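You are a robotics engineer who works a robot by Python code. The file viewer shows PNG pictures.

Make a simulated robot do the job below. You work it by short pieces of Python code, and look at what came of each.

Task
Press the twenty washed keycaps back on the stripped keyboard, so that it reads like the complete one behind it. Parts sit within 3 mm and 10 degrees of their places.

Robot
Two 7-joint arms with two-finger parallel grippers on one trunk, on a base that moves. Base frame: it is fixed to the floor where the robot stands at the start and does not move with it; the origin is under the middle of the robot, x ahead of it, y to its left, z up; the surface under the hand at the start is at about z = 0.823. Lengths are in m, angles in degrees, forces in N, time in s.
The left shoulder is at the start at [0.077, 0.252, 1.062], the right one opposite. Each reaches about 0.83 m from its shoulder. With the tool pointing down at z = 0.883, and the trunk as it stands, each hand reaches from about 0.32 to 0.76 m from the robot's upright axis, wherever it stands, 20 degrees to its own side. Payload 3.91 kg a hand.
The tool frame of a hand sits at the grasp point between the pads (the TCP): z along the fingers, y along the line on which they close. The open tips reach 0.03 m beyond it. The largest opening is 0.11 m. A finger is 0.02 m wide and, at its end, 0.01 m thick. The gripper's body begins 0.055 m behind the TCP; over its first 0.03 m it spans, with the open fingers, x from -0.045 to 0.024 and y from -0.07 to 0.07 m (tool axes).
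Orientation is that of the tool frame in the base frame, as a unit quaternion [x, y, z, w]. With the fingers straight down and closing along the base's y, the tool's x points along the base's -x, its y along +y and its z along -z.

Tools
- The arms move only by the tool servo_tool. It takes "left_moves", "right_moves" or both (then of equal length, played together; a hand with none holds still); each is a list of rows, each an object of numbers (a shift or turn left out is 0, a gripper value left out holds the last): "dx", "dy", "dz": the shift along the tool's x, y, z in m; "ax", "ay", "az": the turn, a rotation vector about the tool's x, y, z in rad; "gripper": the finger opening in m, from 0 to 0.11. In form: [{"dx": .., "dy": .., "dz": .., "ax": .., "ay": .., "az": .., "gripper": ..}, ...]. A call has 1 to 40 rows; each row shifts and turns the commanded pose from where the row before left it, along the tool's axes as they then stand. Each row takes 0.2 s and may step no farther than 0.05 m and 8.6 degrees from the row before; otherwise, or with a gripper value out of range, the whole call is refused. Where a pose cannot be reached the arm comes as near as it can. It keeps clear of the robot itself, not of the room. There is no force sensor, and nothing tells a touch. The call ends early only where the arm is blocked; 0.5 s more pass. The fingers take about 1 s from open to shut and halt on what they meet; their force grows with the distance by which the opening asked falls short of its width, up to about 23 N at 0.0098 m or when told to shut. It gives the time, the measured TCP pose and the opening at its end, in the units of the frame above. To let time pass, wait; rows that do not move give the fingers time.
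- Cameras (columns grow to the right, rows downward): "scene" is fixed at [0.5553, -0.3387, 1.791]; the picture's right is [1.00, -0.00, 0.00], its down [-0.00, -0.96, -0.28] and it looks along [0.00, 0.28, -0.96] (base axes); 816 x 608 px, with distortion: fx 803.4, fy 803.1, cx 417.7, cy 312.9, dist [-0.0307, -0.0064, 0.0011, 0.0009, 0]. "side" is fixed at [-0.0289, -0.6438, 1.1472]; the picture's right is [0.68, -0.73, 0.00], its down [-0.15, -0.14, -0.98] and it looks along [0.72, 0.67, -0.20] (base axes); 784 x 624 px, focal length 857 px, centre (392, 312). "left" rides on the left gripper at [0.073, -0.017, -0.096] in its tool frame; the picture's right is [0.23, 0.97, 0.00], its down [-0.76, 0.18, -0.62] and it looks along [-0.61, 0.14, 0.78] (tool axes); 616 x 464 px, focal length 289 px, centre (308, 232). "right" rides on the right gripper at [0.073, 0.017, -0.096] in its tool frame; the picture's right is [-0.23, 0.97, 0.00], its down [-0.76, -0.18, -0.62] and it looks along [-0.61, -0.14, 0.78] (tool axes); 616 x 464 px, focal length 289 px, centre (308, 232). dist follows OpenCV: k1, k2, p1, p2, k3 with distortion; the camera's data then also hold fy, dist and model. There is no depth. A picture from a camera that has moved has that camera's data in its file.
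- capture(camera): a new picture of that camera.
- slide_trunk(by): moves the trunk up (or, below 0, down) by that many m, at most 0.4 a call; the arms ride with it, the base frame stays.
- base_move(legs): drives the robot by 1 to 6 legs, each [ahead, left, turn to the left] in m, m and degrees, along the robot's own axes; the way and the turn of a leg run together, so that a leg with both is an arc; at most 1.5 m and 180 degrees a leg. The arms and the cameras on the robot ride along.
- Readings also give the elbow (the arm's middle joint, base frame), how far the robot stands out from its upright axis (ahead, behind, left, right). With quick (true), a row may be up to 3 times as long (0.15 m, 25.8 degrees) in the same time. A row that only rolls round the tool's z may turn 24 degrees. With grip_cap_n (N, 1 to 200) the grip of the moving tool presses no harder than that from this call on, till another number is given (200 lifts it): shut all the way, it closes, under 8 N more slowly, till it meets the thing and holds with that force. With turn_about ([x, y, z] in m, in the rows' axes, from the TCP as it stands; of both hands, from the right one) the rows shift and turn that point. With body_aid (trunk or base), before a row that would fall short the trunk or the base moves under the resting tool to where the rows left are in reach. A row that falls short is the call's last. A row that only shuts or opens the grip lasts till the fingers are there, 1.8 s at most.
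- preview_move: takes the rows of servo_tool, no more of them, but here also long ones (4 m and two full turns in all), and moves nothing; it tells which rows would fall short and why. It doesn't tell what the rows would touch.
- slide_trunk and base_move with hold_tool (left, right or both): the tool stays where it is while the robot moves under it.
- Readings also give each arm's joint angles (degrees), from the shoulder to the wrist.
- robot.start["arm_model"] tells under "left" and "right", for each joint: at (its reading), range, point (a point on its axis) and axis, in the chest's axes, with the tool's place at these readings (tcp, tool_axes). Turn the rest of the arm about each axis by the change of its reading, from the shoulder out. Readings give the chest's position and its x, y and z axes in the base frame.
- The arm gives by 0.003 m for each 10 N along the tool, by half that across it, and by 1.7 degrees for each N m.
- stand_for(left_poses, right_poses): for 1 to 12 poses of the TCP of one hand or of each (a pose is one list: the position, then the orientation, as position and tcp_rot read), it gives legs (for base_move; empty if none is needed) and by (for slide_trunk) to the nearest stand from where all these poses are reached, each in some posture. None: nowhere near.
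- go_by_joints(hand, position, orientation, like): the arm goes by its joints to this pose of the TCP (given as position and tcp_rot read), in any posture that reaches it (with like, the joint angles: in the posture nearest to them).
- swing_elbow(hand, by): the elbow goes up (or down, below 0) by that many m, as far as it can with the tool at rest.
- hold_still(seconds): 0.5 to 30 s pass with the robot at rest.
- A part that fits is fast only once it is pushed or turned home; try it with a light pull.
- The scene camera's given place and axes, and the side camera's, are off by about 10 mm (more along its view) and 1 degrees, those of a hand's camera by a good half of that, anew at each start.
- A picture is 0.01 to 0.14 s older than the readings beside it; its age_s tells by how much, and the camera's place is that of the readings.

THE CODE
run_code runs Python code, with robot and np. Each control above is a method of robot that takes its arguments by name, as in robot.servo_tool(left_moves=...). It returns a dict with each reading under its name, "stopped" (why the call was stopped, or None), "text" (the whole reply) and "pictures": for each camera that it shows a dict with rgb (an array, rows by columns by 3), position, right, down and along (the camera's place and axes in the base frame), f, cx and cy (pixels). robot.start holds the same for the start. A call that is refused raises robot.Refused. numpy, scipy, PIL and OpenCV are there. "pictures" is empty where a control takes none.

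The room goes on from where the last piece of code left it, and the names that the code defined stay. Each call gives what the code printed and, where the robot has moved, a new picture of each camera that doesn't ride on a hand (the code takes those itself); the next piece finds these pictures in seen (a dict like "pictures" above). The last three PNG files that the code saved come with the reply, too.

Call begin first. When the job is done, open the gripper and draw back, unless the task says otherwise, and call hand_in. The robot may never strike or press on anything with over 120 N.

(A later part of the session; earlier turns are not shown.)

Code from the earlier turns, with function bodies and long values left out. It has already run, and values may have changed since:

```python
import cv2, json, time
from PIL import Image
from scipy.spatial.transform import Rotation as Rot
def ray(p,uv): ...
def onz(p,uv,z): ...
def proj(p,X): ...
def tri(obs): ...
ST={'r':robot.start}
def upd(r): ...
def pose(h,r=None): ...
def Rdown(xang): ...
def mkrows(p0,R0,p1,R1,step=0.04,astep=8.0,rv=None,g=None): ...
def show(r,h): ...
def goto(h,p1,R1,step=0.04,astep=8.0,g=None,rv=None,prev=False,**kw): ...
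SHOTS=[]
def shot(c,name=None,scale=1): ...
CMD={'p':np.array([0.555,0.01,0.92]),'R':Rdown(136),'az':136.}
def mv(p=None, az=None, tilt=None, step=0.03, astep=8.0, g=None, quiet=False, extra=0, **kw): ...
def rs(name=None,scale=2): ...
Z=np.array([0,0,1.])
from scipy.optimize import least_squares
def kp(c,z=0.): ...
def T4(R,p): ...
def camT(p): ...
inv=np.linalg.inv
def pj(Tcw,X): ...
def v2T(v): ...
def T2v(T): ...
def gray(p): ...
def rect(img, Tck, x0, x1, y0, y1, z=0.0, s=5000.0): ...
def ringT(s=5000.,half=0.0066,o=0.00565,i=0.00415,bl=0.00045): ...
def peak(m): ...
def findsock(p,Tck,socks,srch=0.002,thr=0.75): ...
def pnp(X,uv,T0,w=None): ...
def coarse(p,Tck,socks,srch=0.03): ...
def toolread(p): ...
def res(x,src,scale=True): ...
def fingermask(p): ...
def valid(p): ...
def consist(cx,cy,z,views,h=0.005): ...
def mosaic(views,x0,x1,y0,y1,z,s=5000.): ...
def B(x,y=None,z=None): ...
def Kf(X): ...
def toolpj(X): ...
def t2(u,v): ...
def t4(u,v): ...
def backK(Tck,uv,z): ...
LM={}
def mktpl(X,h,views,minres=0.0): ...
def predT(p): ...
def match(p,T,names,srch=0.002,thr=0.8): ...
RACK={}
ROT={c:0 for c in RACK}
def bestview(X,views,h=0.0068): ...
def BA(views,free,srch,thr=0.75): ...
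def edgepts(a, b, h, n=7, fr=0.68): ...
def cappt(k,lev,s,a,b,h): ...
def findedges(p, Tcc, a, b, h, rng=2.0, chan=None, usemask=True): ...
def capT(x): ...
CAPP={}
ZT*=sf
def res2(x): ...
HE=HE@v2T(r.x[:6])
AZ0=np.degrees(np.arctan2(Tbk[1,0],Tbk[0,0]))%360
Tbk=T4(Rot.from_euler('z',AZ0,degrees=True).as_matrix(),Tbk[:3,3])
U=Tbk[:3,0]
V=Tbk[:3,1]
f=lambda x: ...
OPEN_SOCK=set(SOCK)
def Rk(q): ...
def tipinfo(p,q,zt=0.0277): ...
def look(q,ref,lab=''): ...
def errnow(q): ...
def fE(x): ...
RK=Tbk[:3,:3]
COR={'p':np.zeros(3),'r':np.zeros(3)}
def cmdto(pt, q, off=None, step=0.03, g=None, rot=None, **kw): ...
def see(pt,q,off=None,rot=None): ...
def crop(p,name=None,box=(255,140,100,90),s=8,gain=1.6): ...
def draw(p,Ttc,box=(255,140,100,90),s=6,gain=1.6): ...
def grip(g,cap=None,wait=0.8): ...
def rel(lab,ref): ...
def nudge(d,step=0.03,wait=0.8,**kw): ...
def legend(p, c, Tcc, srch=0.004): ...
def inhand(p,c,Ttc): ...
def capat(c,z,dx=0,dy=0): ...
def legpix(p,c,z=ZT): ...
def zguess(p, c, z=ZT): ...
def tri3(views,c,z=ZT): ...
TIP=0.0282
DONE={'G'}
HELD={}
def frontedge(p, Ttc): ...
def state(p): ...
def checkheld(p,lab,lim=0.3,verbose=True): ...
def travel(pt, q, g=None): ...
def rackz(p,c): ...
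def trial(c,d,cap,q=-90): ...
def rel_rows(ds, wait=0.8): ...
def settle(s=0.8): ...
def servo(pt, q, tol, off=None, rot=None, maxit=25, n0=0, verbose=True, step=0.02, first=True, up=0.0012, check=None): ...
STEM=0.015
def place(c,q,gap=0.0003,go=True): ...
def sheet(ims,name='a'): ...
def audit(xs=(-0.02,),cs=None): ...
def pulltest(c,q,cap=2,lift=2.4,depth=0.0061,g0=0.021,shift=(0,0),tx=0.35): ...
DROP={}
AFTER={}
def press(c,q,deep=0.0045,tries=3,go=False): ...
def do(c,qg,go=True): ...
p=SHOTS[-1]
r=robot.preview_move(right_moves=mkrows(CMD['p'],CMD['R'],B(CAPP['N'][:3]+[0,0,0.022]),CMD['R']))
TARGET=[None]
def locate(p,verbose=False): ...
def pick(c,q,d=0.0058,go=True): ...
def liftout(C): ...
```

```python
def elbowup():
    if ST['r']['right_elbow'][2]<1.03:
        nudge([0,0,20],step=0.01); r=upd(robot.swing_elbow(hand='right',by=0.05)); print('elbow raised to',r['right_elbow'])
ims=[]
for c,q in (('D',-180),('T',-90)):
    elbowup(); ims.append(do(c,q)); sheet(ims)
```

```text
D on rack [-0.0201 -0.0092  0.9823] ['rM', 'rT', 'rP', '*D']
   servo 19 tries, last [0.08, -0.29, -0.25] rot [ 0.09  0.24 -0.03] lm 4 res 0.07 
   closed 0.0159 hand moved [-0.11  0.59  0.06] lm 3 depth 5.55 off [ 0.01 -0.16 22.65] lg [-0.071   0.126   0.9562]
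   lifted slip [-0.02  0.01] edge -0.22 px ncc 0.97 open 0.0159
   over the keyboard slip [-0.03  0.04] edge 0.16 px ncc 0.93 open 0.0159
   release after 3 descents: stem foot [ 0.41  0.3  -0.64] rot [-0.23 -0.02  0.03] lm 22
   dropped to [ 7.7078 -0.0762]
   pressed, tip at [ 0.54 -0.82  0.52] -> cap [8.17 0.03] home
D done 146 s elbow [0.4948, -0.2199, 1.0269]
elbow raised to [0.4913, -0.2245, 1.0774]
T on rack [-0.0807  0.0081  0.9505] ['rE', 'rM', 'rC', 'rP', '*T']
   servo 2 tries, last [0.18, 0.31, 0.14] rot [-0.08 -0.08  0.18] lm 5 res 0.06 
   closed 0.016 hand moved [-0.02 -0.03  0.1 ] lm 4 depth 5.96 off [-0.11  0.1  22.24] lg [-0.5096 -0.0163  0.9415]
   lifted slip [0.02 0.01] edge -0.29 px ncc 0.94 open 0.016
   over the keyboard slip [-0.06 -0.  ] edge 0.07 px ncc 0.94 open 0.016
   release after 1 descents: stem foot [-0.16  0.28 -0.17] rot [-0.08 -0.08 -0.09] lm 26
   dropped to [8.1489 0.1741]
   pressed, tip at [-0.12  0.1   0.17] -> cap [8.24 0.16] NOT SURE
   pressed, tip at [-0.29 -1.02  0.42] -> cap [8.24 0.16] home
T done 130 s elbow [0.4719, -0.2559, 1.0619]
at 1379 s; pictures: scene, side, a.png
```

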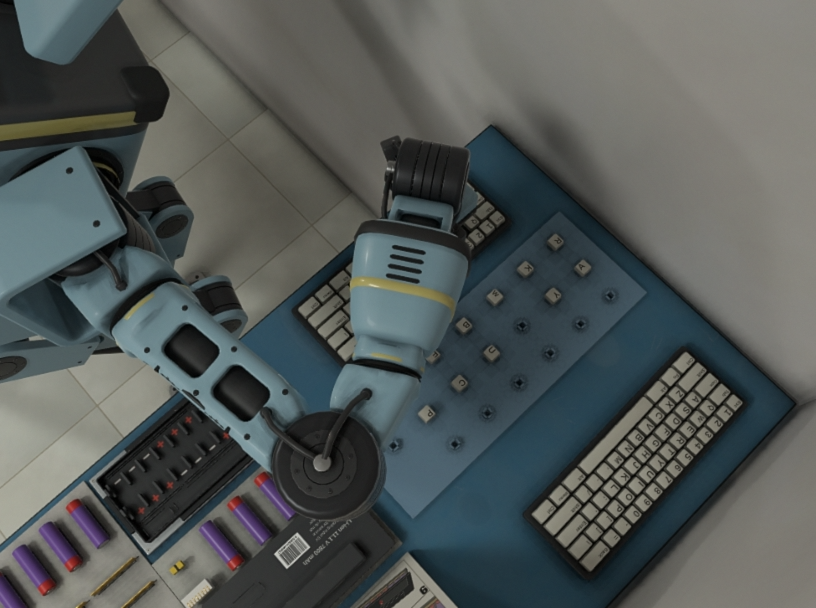

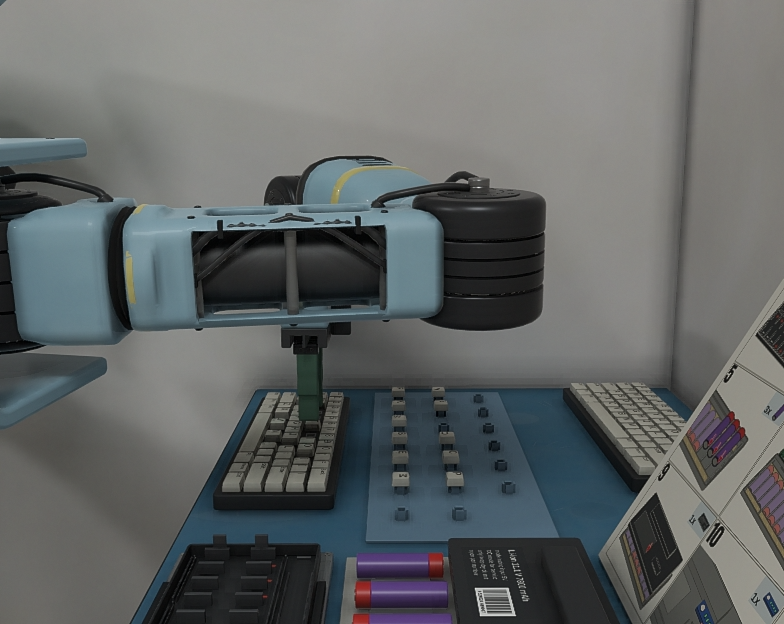

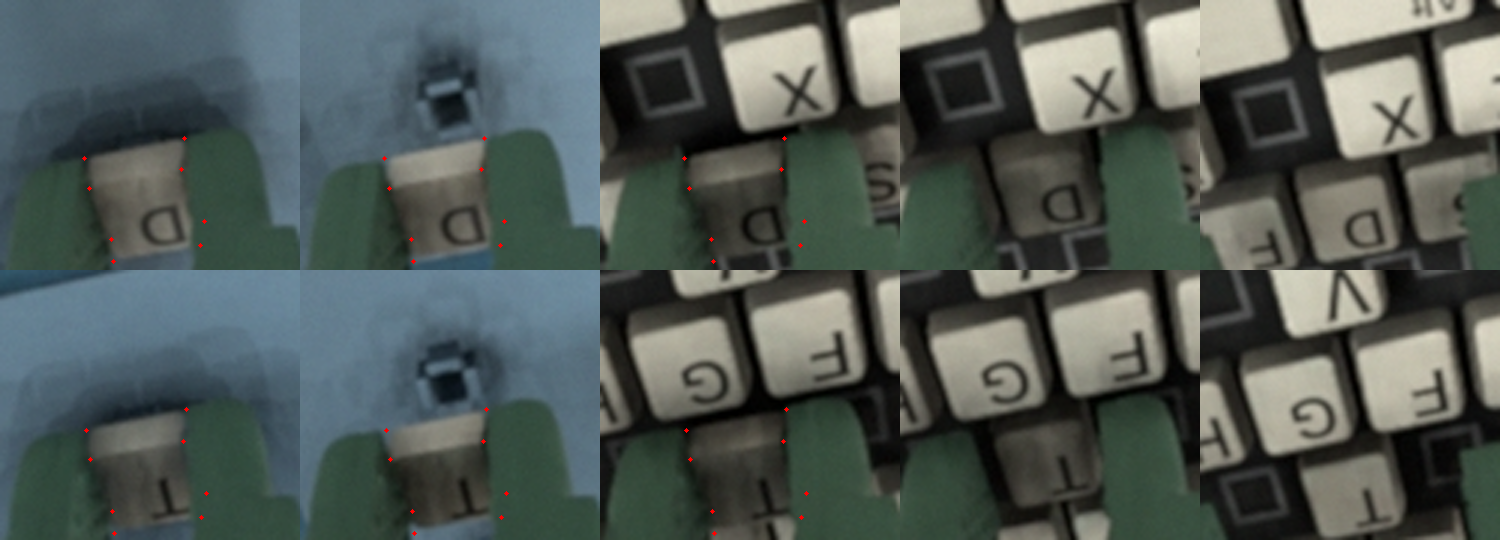

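```python
def flush():
    upd(robot.servo_tool(right_moves=[dict(gripper=0.0)]+[dict(dx=0.)]*3)); settle(0.6)
def place(c,q,gap=0.0002,go=True):
    assert HELD['c']==c and (q-(HELD['q']-ROT[c]))%360==0
    S_=kp(c); OPEN_SOCK.discard(c)
    if go: p=travel(S_,q)
    p=rs(); o=checkheld(p,'over the keyboard')
    offs=o+HELD['Ttc'][:3,:3]@[0,0,-STEM]
    zrel=0.0083+gap+HELD['depth']-STEM
    chk=lambda p:checkheld(p,'placing',lim=0.35,verbose=False)
    servo(S_+[0,0,0.012],q,[1,1,1],off=offs,verbose=False,check=chk)
    ok=False; n=0; fl=[]
    fine=lambda e:np.abs(e[:2]).max()<=0.00042 and e[2]<=0.00042
    for a in range(10):
        p,e,good=servo(S_+[0,0,0.002],q,[0.4,0.4,0.7],off=offs,step=0.005,verbose=False,check=chk,first=(a==0))
        d=np.r_[-e[:2]*0.5,zrel-0.002-e[2]]
        for k in range(5):
            COR['p'][:2]-=d[:2]; rel_rows([RK@d]); n+=1
            p,e,er=see(S_+[0,0,zrel],q,offs); chk(p)
            if fine(e):
                e0=e; flush(); p,e,er=see(S_+[0,0,zrel],q,offs); chk(p); fl.append(round(float(np.abs(e-e0).max()*1000),2))
                if fine(e): ok=True; break
            if np.abs(e[:2]).max()>0.0006 and e[2]<0.0015: break
            d=np.r_[-e[:2]*0.6,-np.clip(e[2],-0.001,0.0008)*0.8]
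        if ok: break
        rel_rows([RK@np.r_[0,0,0.002-zrel-e[2]]]); rel_rows([RK@np.r_[-e[:2]*0.6,0]]); COR['p'][:2]+=e[:2]*0.6
    if not ok: raise RuntimeError('could not line up')
    print('   release after',n,'descents: stem foot',((e+[0,0,zrel])*1000).round(2),'rot',er.round(2),'lm',p['nlm'],'flush',fl)
    HELD['tiles'].append(draw(p,HELD['Ttc'],s=3)); T0=p['Tkt']
    grip(0.0205); p=rs(); locate(p); z=zguess(p,c); print('   dropped to',z,'hand moved',((p['Tkt']-T0)[:3,3]*1000).round(2)); HELD['tiles'].append(crop(p,s=3))
    rel_rows([Z*0.003,Z*0.005],0.5)
    if z is None or not 6.8<z[0]<9.6: crop(p,'a'); raise RuntimeError('cap did not drop home')
    return z
b=pulltest('T',-90); Image.fromarray(b).save('b.png')
ims=[]
for c,q in (('P',-90),('M',-180)):
    elbowup(); ims.append(do(c,q)); sheet(ims)
```

```text
T before [8.2657 0.1835] True [0.36 0.2  0.36]
  gripped tip [ 0.05  0.21 -5.72] open 0.0163 read z -4.87 lm 23
     cap [8.3418 0.1552]
  pulled tip [ 0.04  0.23 -3.86] open 0.0161 read z -3.77 lm 24
     cap [8.2948 0.1388]
  pulled tip [ 0.04  0.2  -2.94] open 0.0154 read z -2.77 lm 24
     cap [8.3058 0.1576]
  let go tip [ 0.05  0.22 -2.98] open 0.0211 read z -2.87 lm 24
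     cap [8.2447 0.173 ]
P on rack [-0.0242 -0.042   0.9681] ['rE', 'rM', 'rU', 'rC', '*P']
   servo 2 tries, last [0.25, 0.15, 0.14] rot [-0.08 -0.04  0.24] lm 5 res 0.08 
   closed 0.016 hand moved [-0.03 -0.01  0.02] lm 4 depth 6.00 off [-0.16  0.08 22.2 ] lg [-0.2766 -0.0858  0.9364]
   lifted slip [-0.03  0.  ] edge -0.22 px ncc 0.96 open 0.016
   over the keyboard slip [-0.01  0.  ] edge 0.15 px ncc 0.96 open 0.016
   release after 14 descents: stem foot [-0.33 -0.02 -0.31] rot [ 0.04 -0.03 -0.08] lm 14 flush [0.1, 0.01]
   dropped to [7.8827 0.2791] hand moved [ 0.07  0.25 -0.01]
   pressed, tip at [-0.11 -0.06  0.15] -> cap [8.25 0.05] home
P done 257 s elbow [0.3906, -0.318, 1.0663]
M on rack [0.263  0.0061 0.9833] ['k9', 'k0', 'kO', 'kMenu', 'kCtR', 'kShR', 'kEnt', 'kBack', 'kLB', 'kRB', 'kEq', 'kSl', 'rE', 'rC', '*M']
   servo 4 tries, last [0.1, 0.11, 0.24] rot [ 0.06 -0.14 -0.11] lm 11 res 0.24 
   closed 0.0158 hand moved [ 0.04 -0.04  0.09] lm 11 depth 5.95 off [-0.57 -0.14 22.25] lg [ 0.4955 -0.0619  0.9487]
   lifted slip [0.01 0.  ] edge -0.26 px ncc 0.97 open 0.0158
   over the keyboard slip [-0.09  0.05] edge 0.09 px ncc 0.95 open 0.0158
cmd [0.4996 0.0309 0.8882] az 132.8 err mm [-1.6 -1.9 -3.2] deg [-0.23  0.17  0.44] open 0.0158 j7 -46.3 elb [0.4516, -0.2742, 1.0492] stop None
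   release after 1 descents: stem foot [-0.08 -0.19 -0.18] rot [ 0.18 -0.22  0.33] lm 19 flush [0.03]
   dropped to [ 8.3193 -0.0006] hand moved [ 0.01 -0.    0.01]
   pressed, tip at [-0.05  0.14  0.11] -> cap [8.38 0.03] NOT SURE
cmd [0.499  0.0303 0.8773] az 132.8 err mm [-0.7  0.4 -3.9] deg [-0.28  0.06  0.44] open 0.0 j7 -46.5 elb [0.4522, -0.2742, 1.0497] stop None
   pressed, tip at [-0.93 -0.22  0.29] -> cap [8.35 0.04] home
M done 201 s elbow [0.4512, -0.2721, 1.0512]
at 1606 s; pictures: scene, side, b.png, a.png
```

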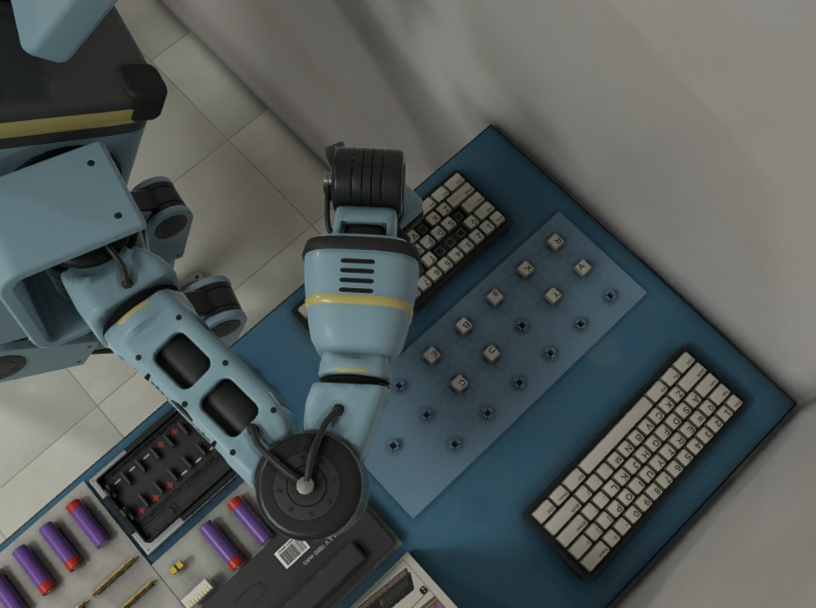

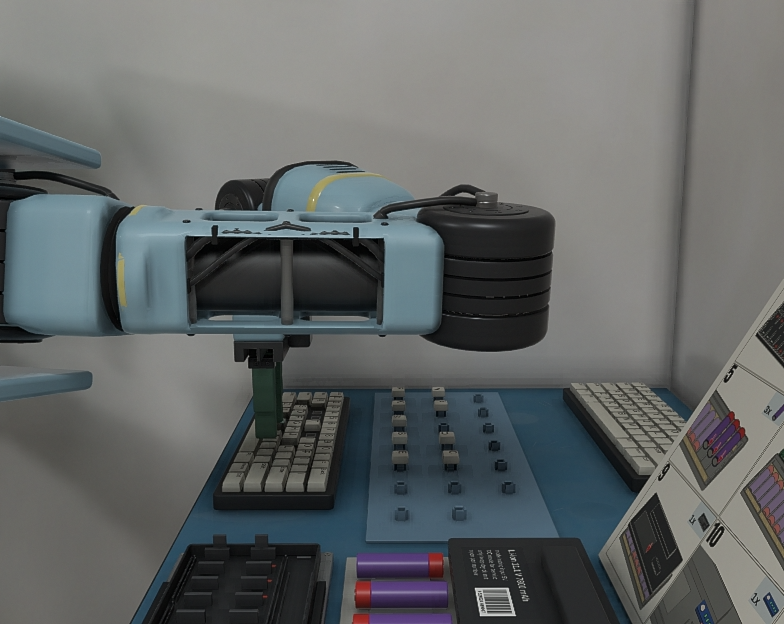

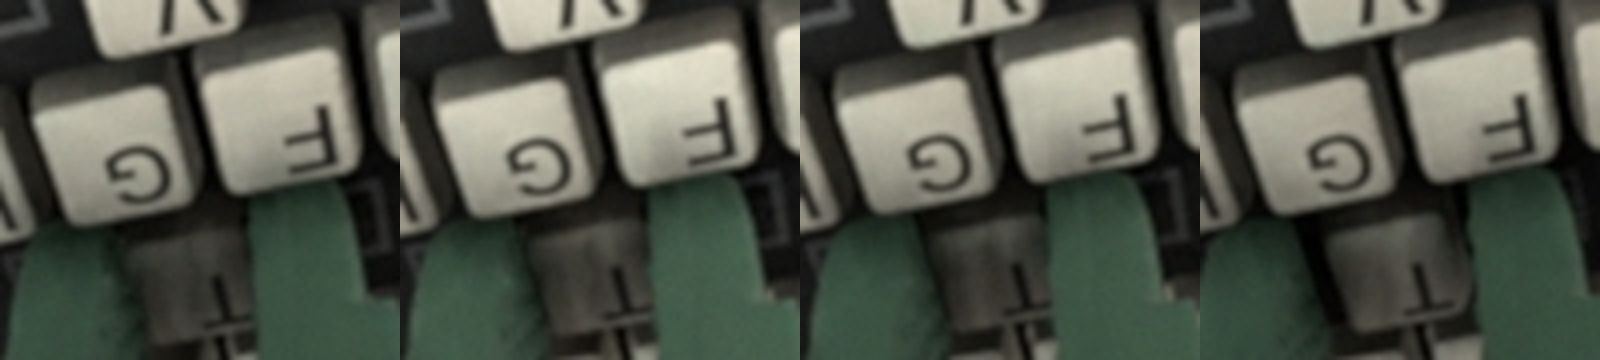

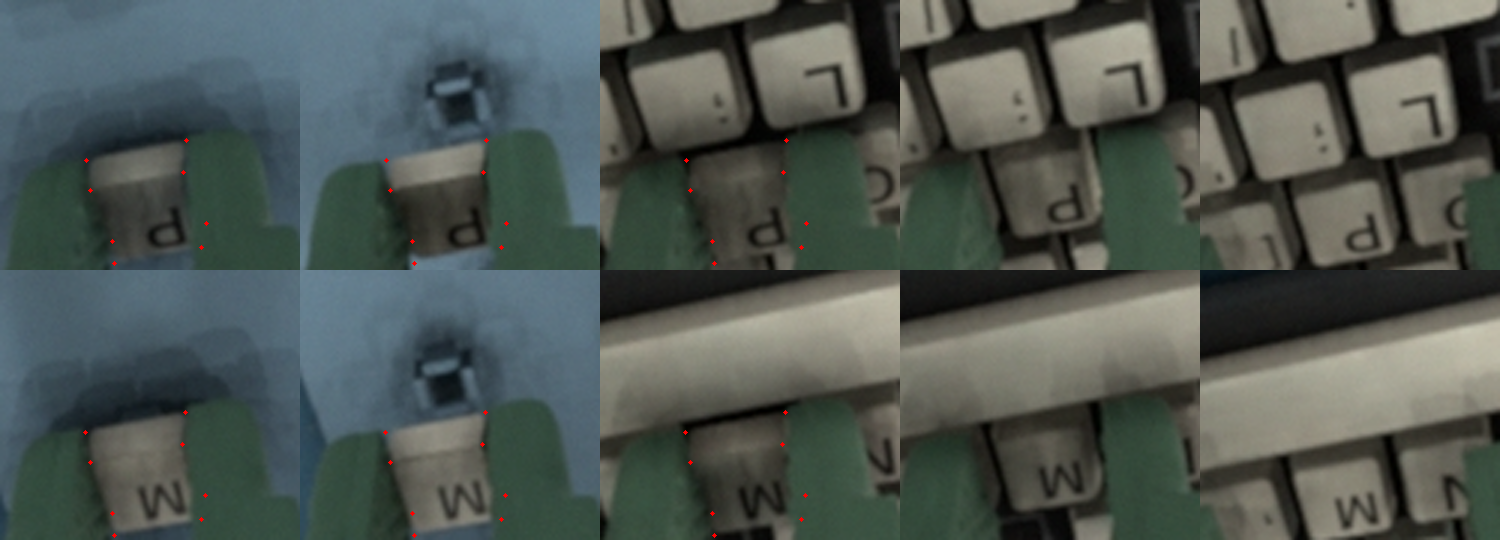

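```python
print(COR)
ims=[]
for c,q in (('C',-90),('U',-180),('Y',-90)):
    elbowup(); ims.append(do(c,q)); sheet(ims)
```

```text
{'p': array([ 0.0015, -0.    , -0.0016]), 'r': array([-0.0353, -0.0735,  0.2663])}
C on rack [ 0.0109 -0.0224  0.9702] ['rB', 'rE', 'rU', '*C']
   servo 3 tries, last [0.15, 0.14, 0.18] rot [-0.27 -0.19  0.25] lm 4 res 0.02 
   closed 0.0159 hand moved [ 0.02 -0.    0.14] lm 3 depth 5.98 off [ 0.12  0.1  22.22] lg [-0.2557 -0.2438  0.9522]
   lifted slip [-0.    0.01] edge -0.24 px ncc 0.96 open 0.0159
   over the keyboard slip [0.03 0.03] edge 0.12 px ncc 0.94 open 0.0159
cmd [0.5559 0.0796 0.8868] az 132.6 err mm [-3.   2.9  0.2] deg [ 0.11 -0.14  0.09] open 0.0159 j7 -48.2 elb [0.495, -0.2217, 1.0361] stop None
   release after 1 descents: stem foot [ 0.34 -0.32 -0.27] rot [ 0.13  0.13 -0.04] lm 24 flush [0.08]
   dropped to [7.7372 0.1189] hand moved [-0.14 -0.01 -0.  ]
   pressed, tip at [-0.13 -0.33  0.22] -> cap [8.4  0.01] home
C done 116 s elbow [0.4942, -0.2178, 1.0301]
U on rack [-0.0376  0.0407  0.9797] ['k5', 'k6', 'k7', 'k8', 'k9', 'k0', 'kI', 'kO', 'kJ', 'rW', 'rB', '*U']
   servo 3 tries, last [-0.35, 0.08, -0.24] rot [ 0.09 -0.33  0.01] lm 11 res 0.21 
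   closed 0.016 hand moved [-0.   -0.03 -0.01] lm 10 depth 5.55 off [ 0.34  0.02 22.65] lg [-0.0979  0.1398  0.9581]
   lifted slip [ 0.02 -0.  ] edge -0.19 px ncc 0.97 open 0.016
   over the keyboard slip [ 0. -0.] edge 0.07 px ncc 0.96 open 0.016
   release after 3 descents: stem foot [-0.09 -0.3  -0.78] rot [ 0.11 -0.29 -0.12] lm 29 flush [0.0]
   dropped to [ 8.4844 -0.0411] hand moved [-0.11 -0.15  0.12]
   pressed, tip at [-0.5   0.34  0.21] -> cap [ 8.23 -0.06] home
U done 150 s elbow [0.4413, -0.2819, 1.0505]
Y on rack [ 0.0223 -0.0373  0.9797] ['rR', 'rK', 'rW', 'rB', 'rA', '*Y']
   servo 13 tries, last [-0.33, 0.26, -0.06] rot [-0.12  0.02  0.16] lm 5 res 0.06 
   closed 0.0162 hand moved [-0.    0.03 -0.95] lm 4 depth 6.71 off [ 0.48 -0.07 21.49] lg [-0.1811 -0.0963  0.963 ]
Traceback (most recent call last):
  File "code59", line 5, in <module>
    elbowup(); ims.append(do(c,q)); sheet(ims)
                          ~~^^^^^
  File "code54", line 27, in do
    pick(c,qg,go=go); DROP[c]=place(c,qp); ok=press(c,qp)
    ~~~~^^^^^^^^^^^^
  File "code55", line 44, in pick
    crop(p1,'a'); grip(0.026); raise RuntimeError('poor grip, let go')
                               ^^^^^^^^^^^^^^^^^^^^^^^^^^^^^^^^^^^^^^^
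RuntimeError: poor grip, let go
at 1753 s; pictures: scene, side, a.png
```

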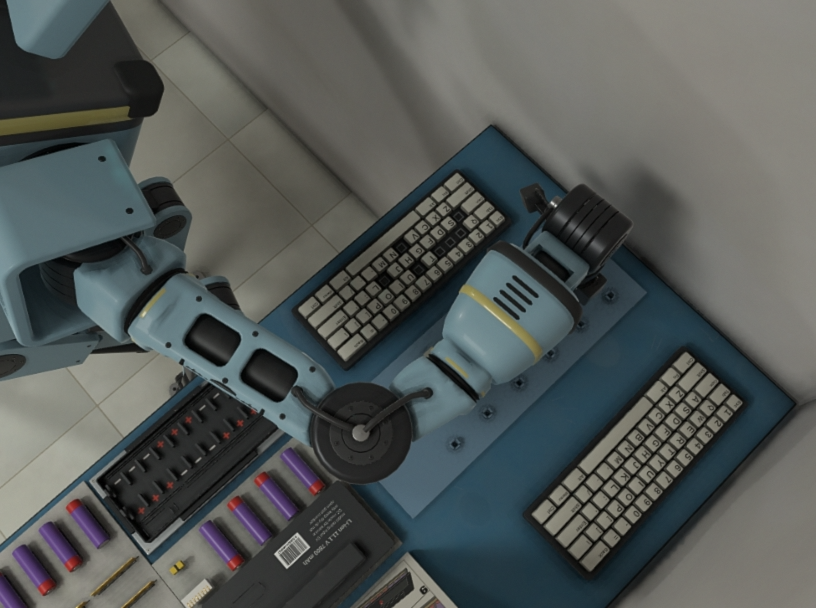

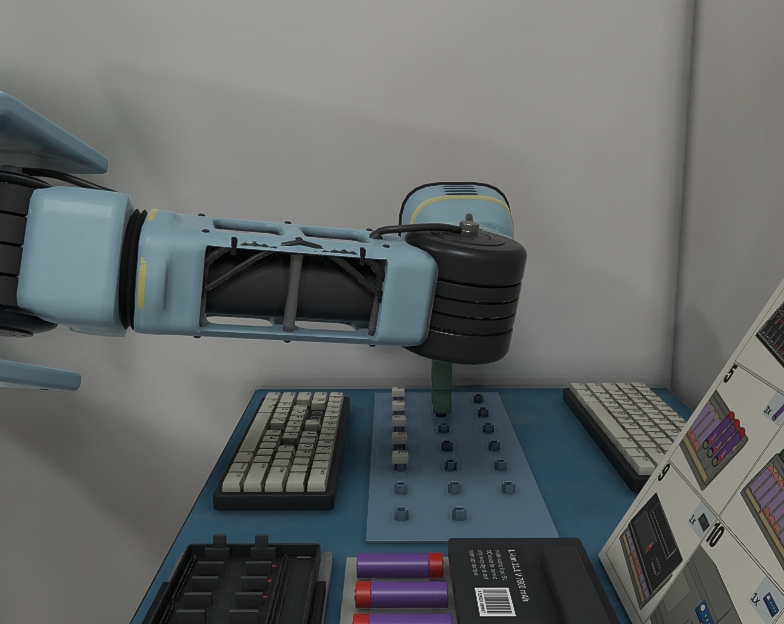

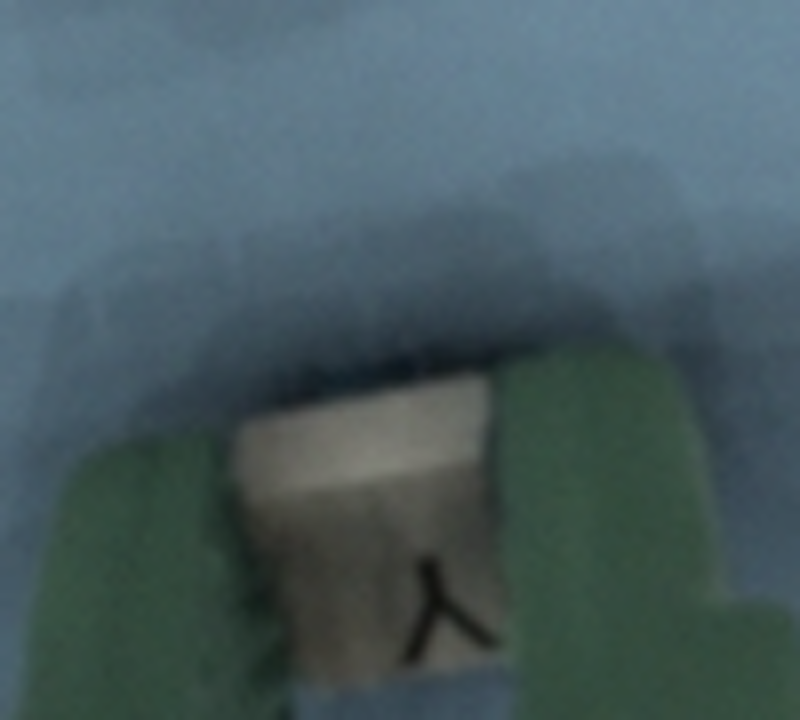

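```python
nudge([0,0,10],step=0.005); elbowup()
for x,q in ((-0.06,-90),(-0.03,-270)):
    travel(np.array([x,0.085 if q==-90 else 0.07,0.045]),q); p=SHOTS[-1]
    on=[n for n in LM if n[0]=='r' and LM[n]['on']]
    for n in on: LM[n]['on']=False
    locate(p); d=match(p,p['Tck'],on,0.002)
    for n in on: LM[n]['on']=True
    print(p['nlm'],round(p['res'],2),{n:((backK(p['Tck'],d[n][0],LM[n]['X'][2])[0]-LM[n]['X'])[:2]*1000).round(2).tolist() for n in d})
g0=robot.start['pictures']['scene']['rgb'].astype(np.float32).mean(2); g1=shot('scene')['rgb'].astype(np.float32).mean(2)
for nm,(x,y,h) in dict(kb_left=(478,200,26),ref=(650,450,50),rackcap=(555,242,12)).items():
    print(nm,peak(cv2.matchTemplate(g1[y-h-4:y+h+4,x-h-4:x+h+4],g0[y-h:y+h,x-h:x+h],cv2.TM_CCOEFF_NORMED)))
sheet([do('Y',-90)])
```

```text
elbow raised to [0.4946, -0.222, 1.0848]
17 0.04 {'rR': [0.44, -1.25], 'rK': [0.34, -1.07], 'rW': [0.3, -0.88], 'rB': [0.26, -0.71], 'rE': [0.35, -0.47], 'rA': [0.3, -1.41]}
20 0.08 {'rR': [0.53, -1.11], 'rK': [0.44, -0.89], 'rW': [0.41, -0.81], 'rB': [0.35, -0.72], 'rE': [0.26, -0.57]}
kb_left (np.float64(-1.7893156111240387), np.float64(-0.23532554507255554), np.float32(0.26032025))
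ref (np.float64(-0.008069248870015144), np.float64(0.003875384572893381), np.float32(0.9978292))
rackcap (np.float64(0.14240814745426178), np.float64(0.013823011890053749), np.float32(0.9650607))
Y on rack [-0.2295 -0.0789  0.9732] ['rR', 'rK', 'rW', 'rB', 'rA']
   servo 18 tries, last [0.44, -0.42, 0.11] rot [ 0.05 -0.02 -0.21] lm 4 res 0.09 
   closed 0.0163 hand moved [-0.41 -0.47  0.13] lm 4 depth 5.78 off [-1.01  0.08 22.42] lg [-0.0709  0.1082  0.9561]
cmd [ 0.7227 -0.0128  0.8955] az 132.8 err mm [-3.   3.5 -1.6] deg [-0.17  0.01  0.06] open 0.0163 j7 -84.2 elb [0.4957, -0.2209, 1.059] stop None
   lifted slip [ 0.01 -0.01] edge -0.19 px ncc 0.97 open 0.0163
   over the keyboard slip [0.03 0.01] edge -0.03 px ncc 0.97 open 0.0163
   release after 1 descents: stem foot [-0.1  -0.37 -0.52] rot [ 0.09 -0.02 -0.07] lm 23 flush [0.02]
   dropped to [ 7.8817 -0.0826] hand moved [ 0.38 -0.   -0.01]
   pressed, tip at [ 0.05 -0.22  0.08] -> cap [ 8.36 -0.11] home
Y done 152 s elbow [0.4538, -0.2684, 1.0561]
at 1833 s; pictures: scene, side, a.png
```

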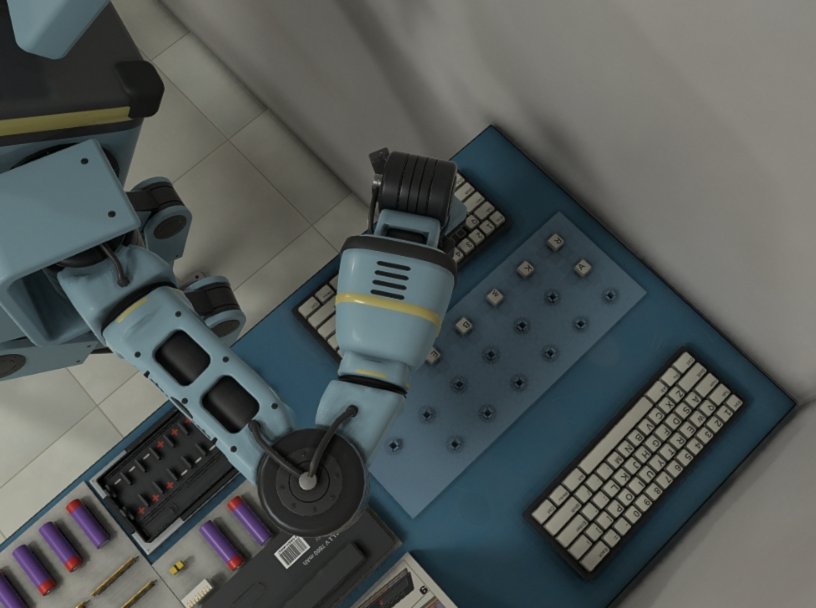

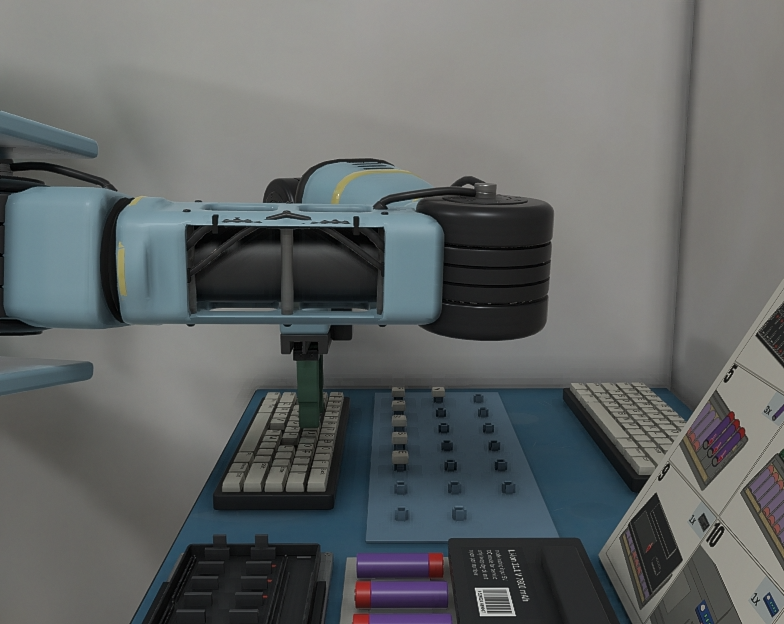

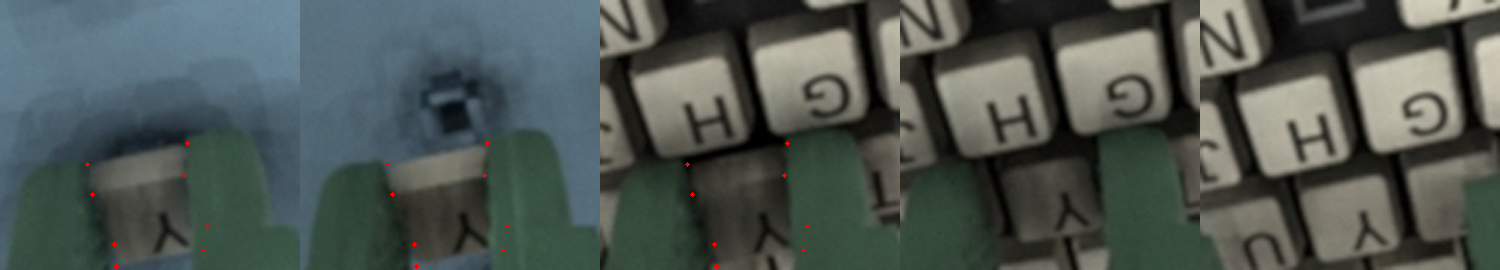

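```python
def remap(pairs):
    global Tbk,AZ0,U,V,RK
    X=np.array([LM[n]['X'][:2] for n,_ in pairs]); D=np.array([d for _,d in pairs])/1000
    r=least_squares(lambda x:(np.c_[x[0]-x[2]*X[:,1],x[1]+x[2]*X[:,0]]-D).ravel()*1000,np.zeros(3)); print('shift mm',r.x[:2]*1000,'deg',np.degrees(r.x[2]),'res',np.abs(r.fun).max())
    T=T4(Rot.from_rotvec([0,0,r.x[2]]).as_matrix(),[r.x[0],r.x[1],0])
    for c in RACK:
        LM['r'+c]['X']=(T@np.r_[LM['r'+c]['X'],1])[:3]; CAPP[c][:3]=(T@np.r_[CAPP[c][:3],1])[:3]
    Tbk=Tbk@inv(T); AZ0=np.degrees(np.arctan2(Tbk[1,0],Tbk[0,0]))%360; U=Tbk[:3,0]; V=Tbk[:3,1]; RK=Tbk[:3,:3]
Tbk_start=Tbk.copy()
remap([('rR',[0.44,-1.25]),('rK',[0.34,-1.07]),('rW',[0.3,-0.88]),('rB',[0.26,-0.71]),('rE',[0.35,-0.47]),('rR',[0.53,-1.11]),('rK',[0.44,-0.89]),('rW',[0.41,-0.81]),('rB',[0.35,-0.72]),('rE',[0.26,-0.57])])
def travel(pt,q,g=None):
    cur=Kf(CMD['p'])+COR['p']-[0,0,TIP]; zs=max(0.04,pt[2]); q0=round((CMD['az']-AZ0)/90)*90
    if cur[2]<0.035: nudge([0,0,(0.04-cur[2])*1000],step=0.015,wait=0)
    if q!=q0 and min(cur[0],pt[0])<-0.08:      # turn only well away from the wall
        if cur[0]<-0.04: cmdto([-0.04,cur[1],zs],q0,g=g,step=0.025)
        cmdto([max(-0.04,pt[0]),pt[1],zs],q,g=g,step=0.025)
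    if pt[0]<-0.14:
        cmdto([-0.14,pt[1],zs],q,g=g,step=0.025); settle(0.5)
        cmdto([pt[0],pt[1],zs],q,g=g,step=0.006)
    else: cmdto([pt[0],pt[1],zs],q,g=g,step=0.025,astep=8)
    settle(0.5)
    p,e,er=see(np.array([pt[0],pt[1],zs]),q)
    if p['nlm']>=3 and p['res']<0.3: COR['p']=COR['p']+e*0.8; COR['r']=COR['r']+er*0.7
    return p
_pick=pick
def pick(c,q,d=0.0058,go=True):
    for k in range(3):
        try: return _pick(c,q,d,go and k==0)
        except RuntimeError as ex:
            if 'poor grip' not in str(ex) or k==2: raise
            print('   regrip'); rel_rows([Z*0.005,Z*0.005])
ims=[]
for c,q in (('A',-90),('E',-90)):
    elbowup(); ims.append(do(c,q)); sheet(ims)
```

```text
shift mm [ 0.6889 -0.6912] deg 0.1618299423608901 res 0.1627076748857702
A on rack [ 0.0032 -0.0086  0.9519] ['rR', 'rK', 'rW', '*A']
   servo 5 tries, last [-0.36, 0.15, 0.14] rot [-0.02  0.09 -0.34] lm 3 res 0.01 
   closed 0.0161 hand moved [-0.03 -0.07  0.14] lm 2 depth 5.94 off [ 0.37 -0.04 22.26] lg [-0.104  -0.006   0.9046]
   lifted slip [ 0.02 -0.01] edge -0.16 px ncc 0.93 open 0.0161
   over the keyboard slip [-0. -0.] edge 0.09 px ncc 0.92 open 0.0161
   release after 2 descents: stem foot [-0.01 -0.11 -0.32] rot [-0.06  0.03  0.04] lm 12 flush [0.03]
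   dropped to [ 8.34   -0.0584] hand moved [-0.04  0.02  0.05]
   pressed, tip at [0.23 0.15 0.14] -> cap [ 8.08 -0.28] NOT SURE
   pressed, tip at [-0.03  0.33  0.45] -> cap [ 8.07 -0.29] NOT SURE
   pressed, tip at [-0.17  0.05  0.42] -> cap [ 8.03 -0.28] NOT SURE
A UNSURE 167 s elbow [0.5119, -0.1942, 1.0452]
E on rack [-0.0307  0.0227  0.9534] ['kBack', 'rW', 'rB', '*E']
   servo 2 tries, last [-0.53, -0.36, 0.2] rot [-0.   -0.01  0.19] lm 4 res 0.06 
   closed 0.0159 hand moved [-0.02 -0.03  0.04] lm 3 depth 6.00 off [ 0.5  0.1 22.2] lg [0.2614 0.0306 0.9532]
   lifted slip [0.   0.03] edge -0.20 px ncc 0.96 open 0.0159
   over the keyboard slip [-0.01  0.04] edge 0.15 px ncc 0.95 open 0.0159
   release after 6 descents: stem foot [ 0.15  0.14 -0.87] rot [-0.02 -0.01  0.23] lm 19 flush [0.03]
   dropped to [8.488  0.0217] hand moved [-0.   -0.01  0.  ]
   pressed, tip at [-0.32  0.11  0.31] -> cap [8.42 0.05] NOT SURE
   pressed, tip at [-0.07 -0.42  0.5 ] -> cap [8.44 0.07] home
E done 163 s elbow [0.4892, -0.2213, 1.0281]
at 1992 s; pictures: scene, side, a.png
```

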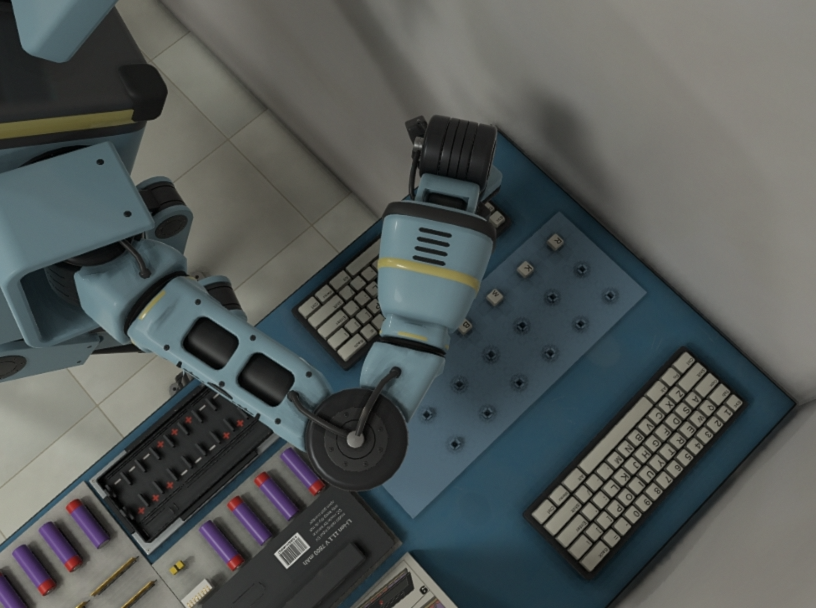

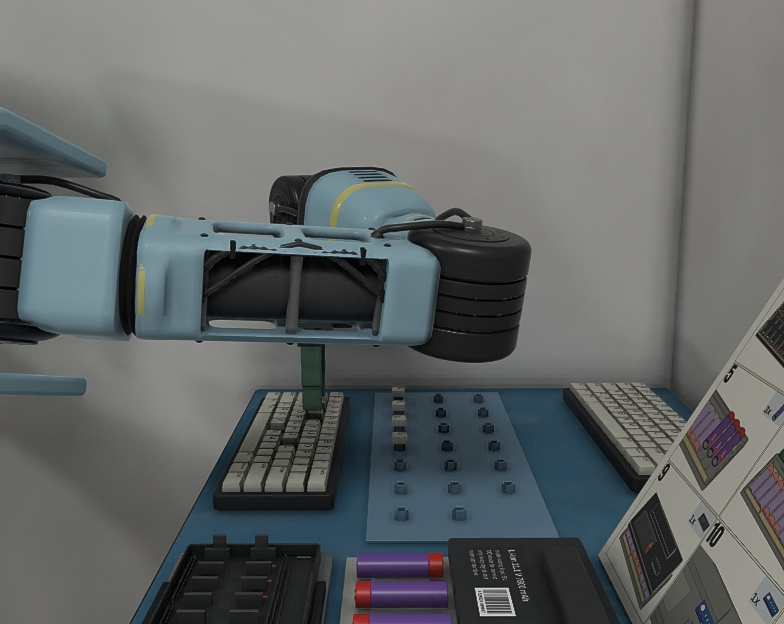

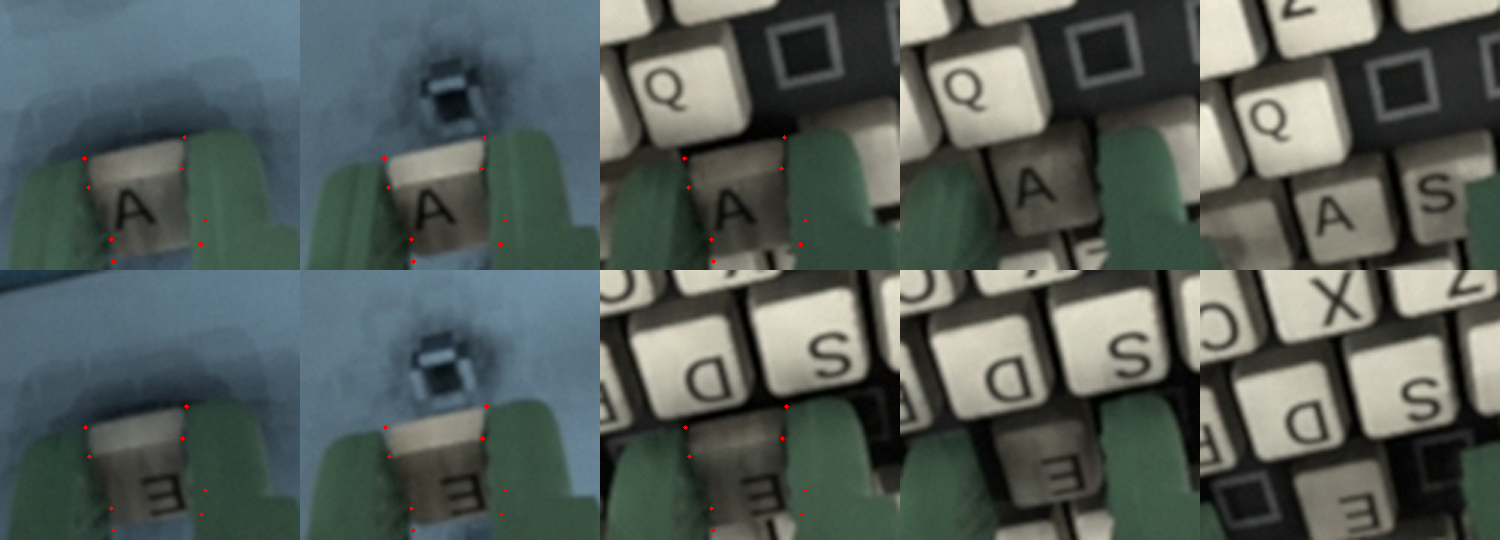

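```python
ims=[]
for c,q in (('B',-90),('W',-180)):
    elbowup(); ims.append(do(c,q)); sheet(ims)
```

```text
elbow raised to [0.4871, -0.227, 1.0861]
B on rack [0.0162 0.0192 0.9388] ['k8', 'k9', 'k0', 'rK', 'rW', '*B']
   servo 4 tries, last [-0.33, 0.1, -0.13] rot [-0.06 -0.04 -0.31] lm 6 res 0.04 
   closed 0.0158 hand moved [0.02 0.01 0.14] lm 5 depth 5.51 off [ 0.27  0.04 22.69] lg [-0.1432  0.0795  0.9284]
Traceback (most recent call last):
  File "code61", line 29, in pick
    try: return _pick(c,q,d,go and k==0)
                ~~~~~^^^^^^^^^^^^^^^^^^^
  File "code55", line 47, in pick
    liftout(C)
    ~~~~~~~^^^
  File "code55", line 54, in liftout
    nudge([0,0,22],step=0.008); p=rs(); checkheld(p,'lifted'); HELD['tiles'].append(draw(p,HELD['Ttc'],s=3))
                                        ~~~~~~~~~^^^^^^^^^^^^
  File "code39", line 18, in checkheld
    if o is None or not 0.0150<p['open']<0.0168: crop(p,'a'); raise RuntimeError(lab+': cap not as expected, opening %.4f'%p['open'])
                                                              ^^^^^^^^^^^^^^^^^^^^^^^^^^^^^^^^^^^^^^^^^^^^^^^^^^^^^^^^^^^^^^^^^^^^^^^
RuntimeError: lifted: cap not as expected, opening 0.0000
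at 2017 s; pictures: scene, side, a.png
```

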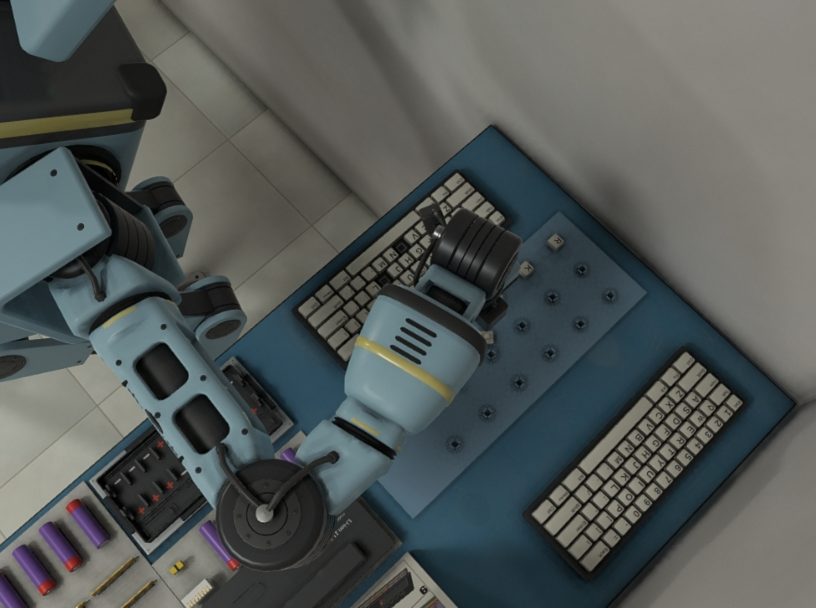

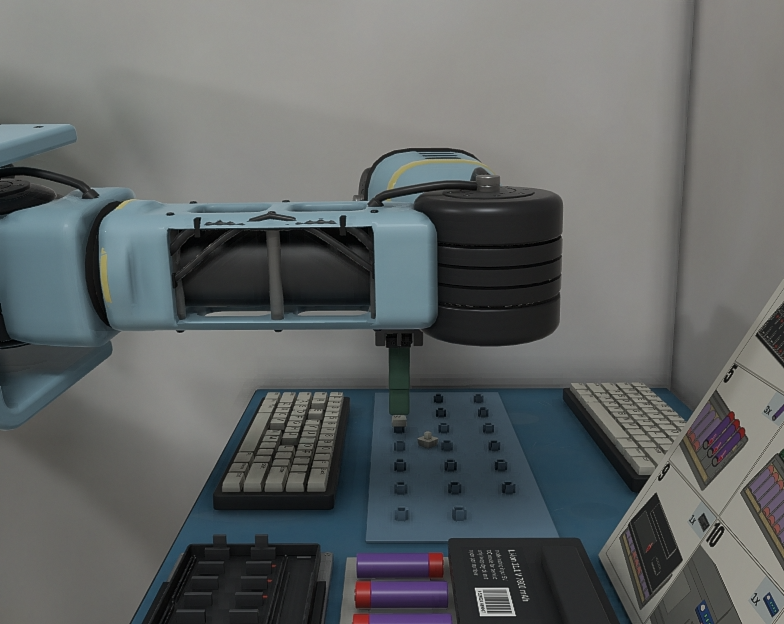

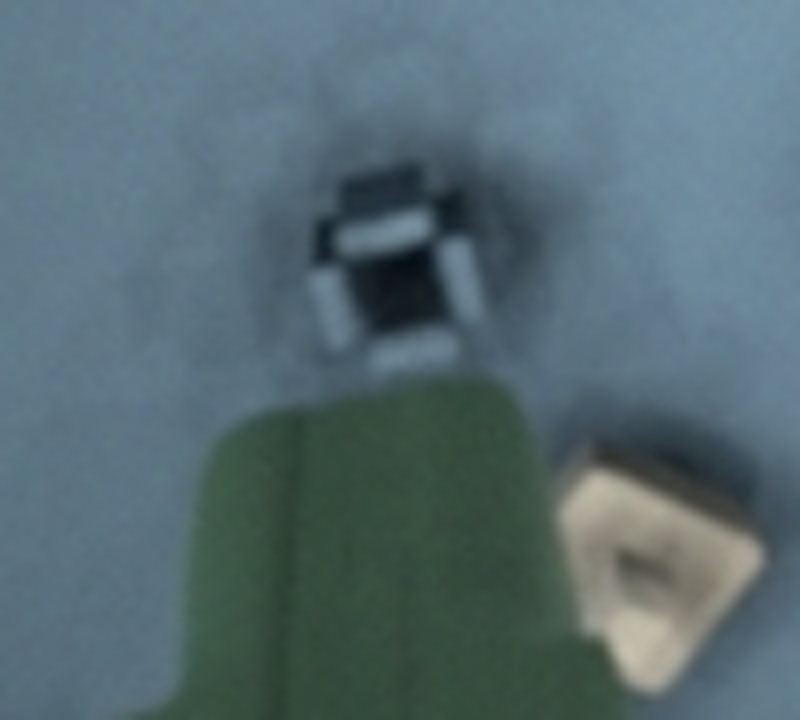

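```python
ls=[p for p in SHOTS[-9:] if p['cam']=='right']
for p in ls:
    o,lg=inhand(p,'B',HELD['Ttc'])
    if 'Tkt' in p: print(((p['Tkt']@np.r_[HELD['off'],1])[:3]-CAPP['B'][:3]).round(5)*1000,p['open'],None if o is None else ((o-HELD['off'])*1000).round(2),np.round(frontedge(p,HELD['Ttc'])[0]-HELD['fe'],2))
HELD.clear(); TARGET[0]=None
nudge([0,0,15],step=0.008); grip(0.08)
FV=[]
for q,pt in ((-90,[-0.02,0.135,0.025]),(-180,[-0.02,0.14,0.025]),(-270,[-0.02,0.125,0.025])):
    cmdto(pt,q); settle(); p=rs(); locate(p); FV.append(p); print(p['nlm'],p['res'])
Image.fromarray(np.hstack([crop(p,None,(255,110,100,110),s=5,gain=1.4) for p in FV])).save('a.png')
Image.fromarray(FV[1]['rgb']).resize((1232,928),Image.BICUBIC).save('b.png')
```

```text
[ 0.57 -0.59 -0.17] 0.0261 [-0.72  0.56 -0.  ] -1.22
[-0.15  0.07 -0.14] 0.0261 [-0.07 -0.17  0.  ] -0.06
[-0.14  0.08 -0.  ] 0.0158 [0. 0. 0.] 0.0
[-0.14  0.08  0.  ] 0.0158 [-0.  0. -0.] -0.0
[-0.04  0.13  1.43] 0.0158 [-0.  0. -0.] -0.02
[-0.02  0.16  3.45] 0.0158 [0.01 0.   0.  ] 0.01
[ 0.08 -0.58  5.94] 0.0157 [ 0.01 -0.    0.  ] -0.05
[ 0.1  -0.51  7.89] 0.0157 [ 0.01 -0.01  0.  ] 0.02
2 0.009317684913767017
7 0.07894762399456831
11 0.03408512272574735
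at 2029 s; pictures: scene, side, a.png, b.png
```

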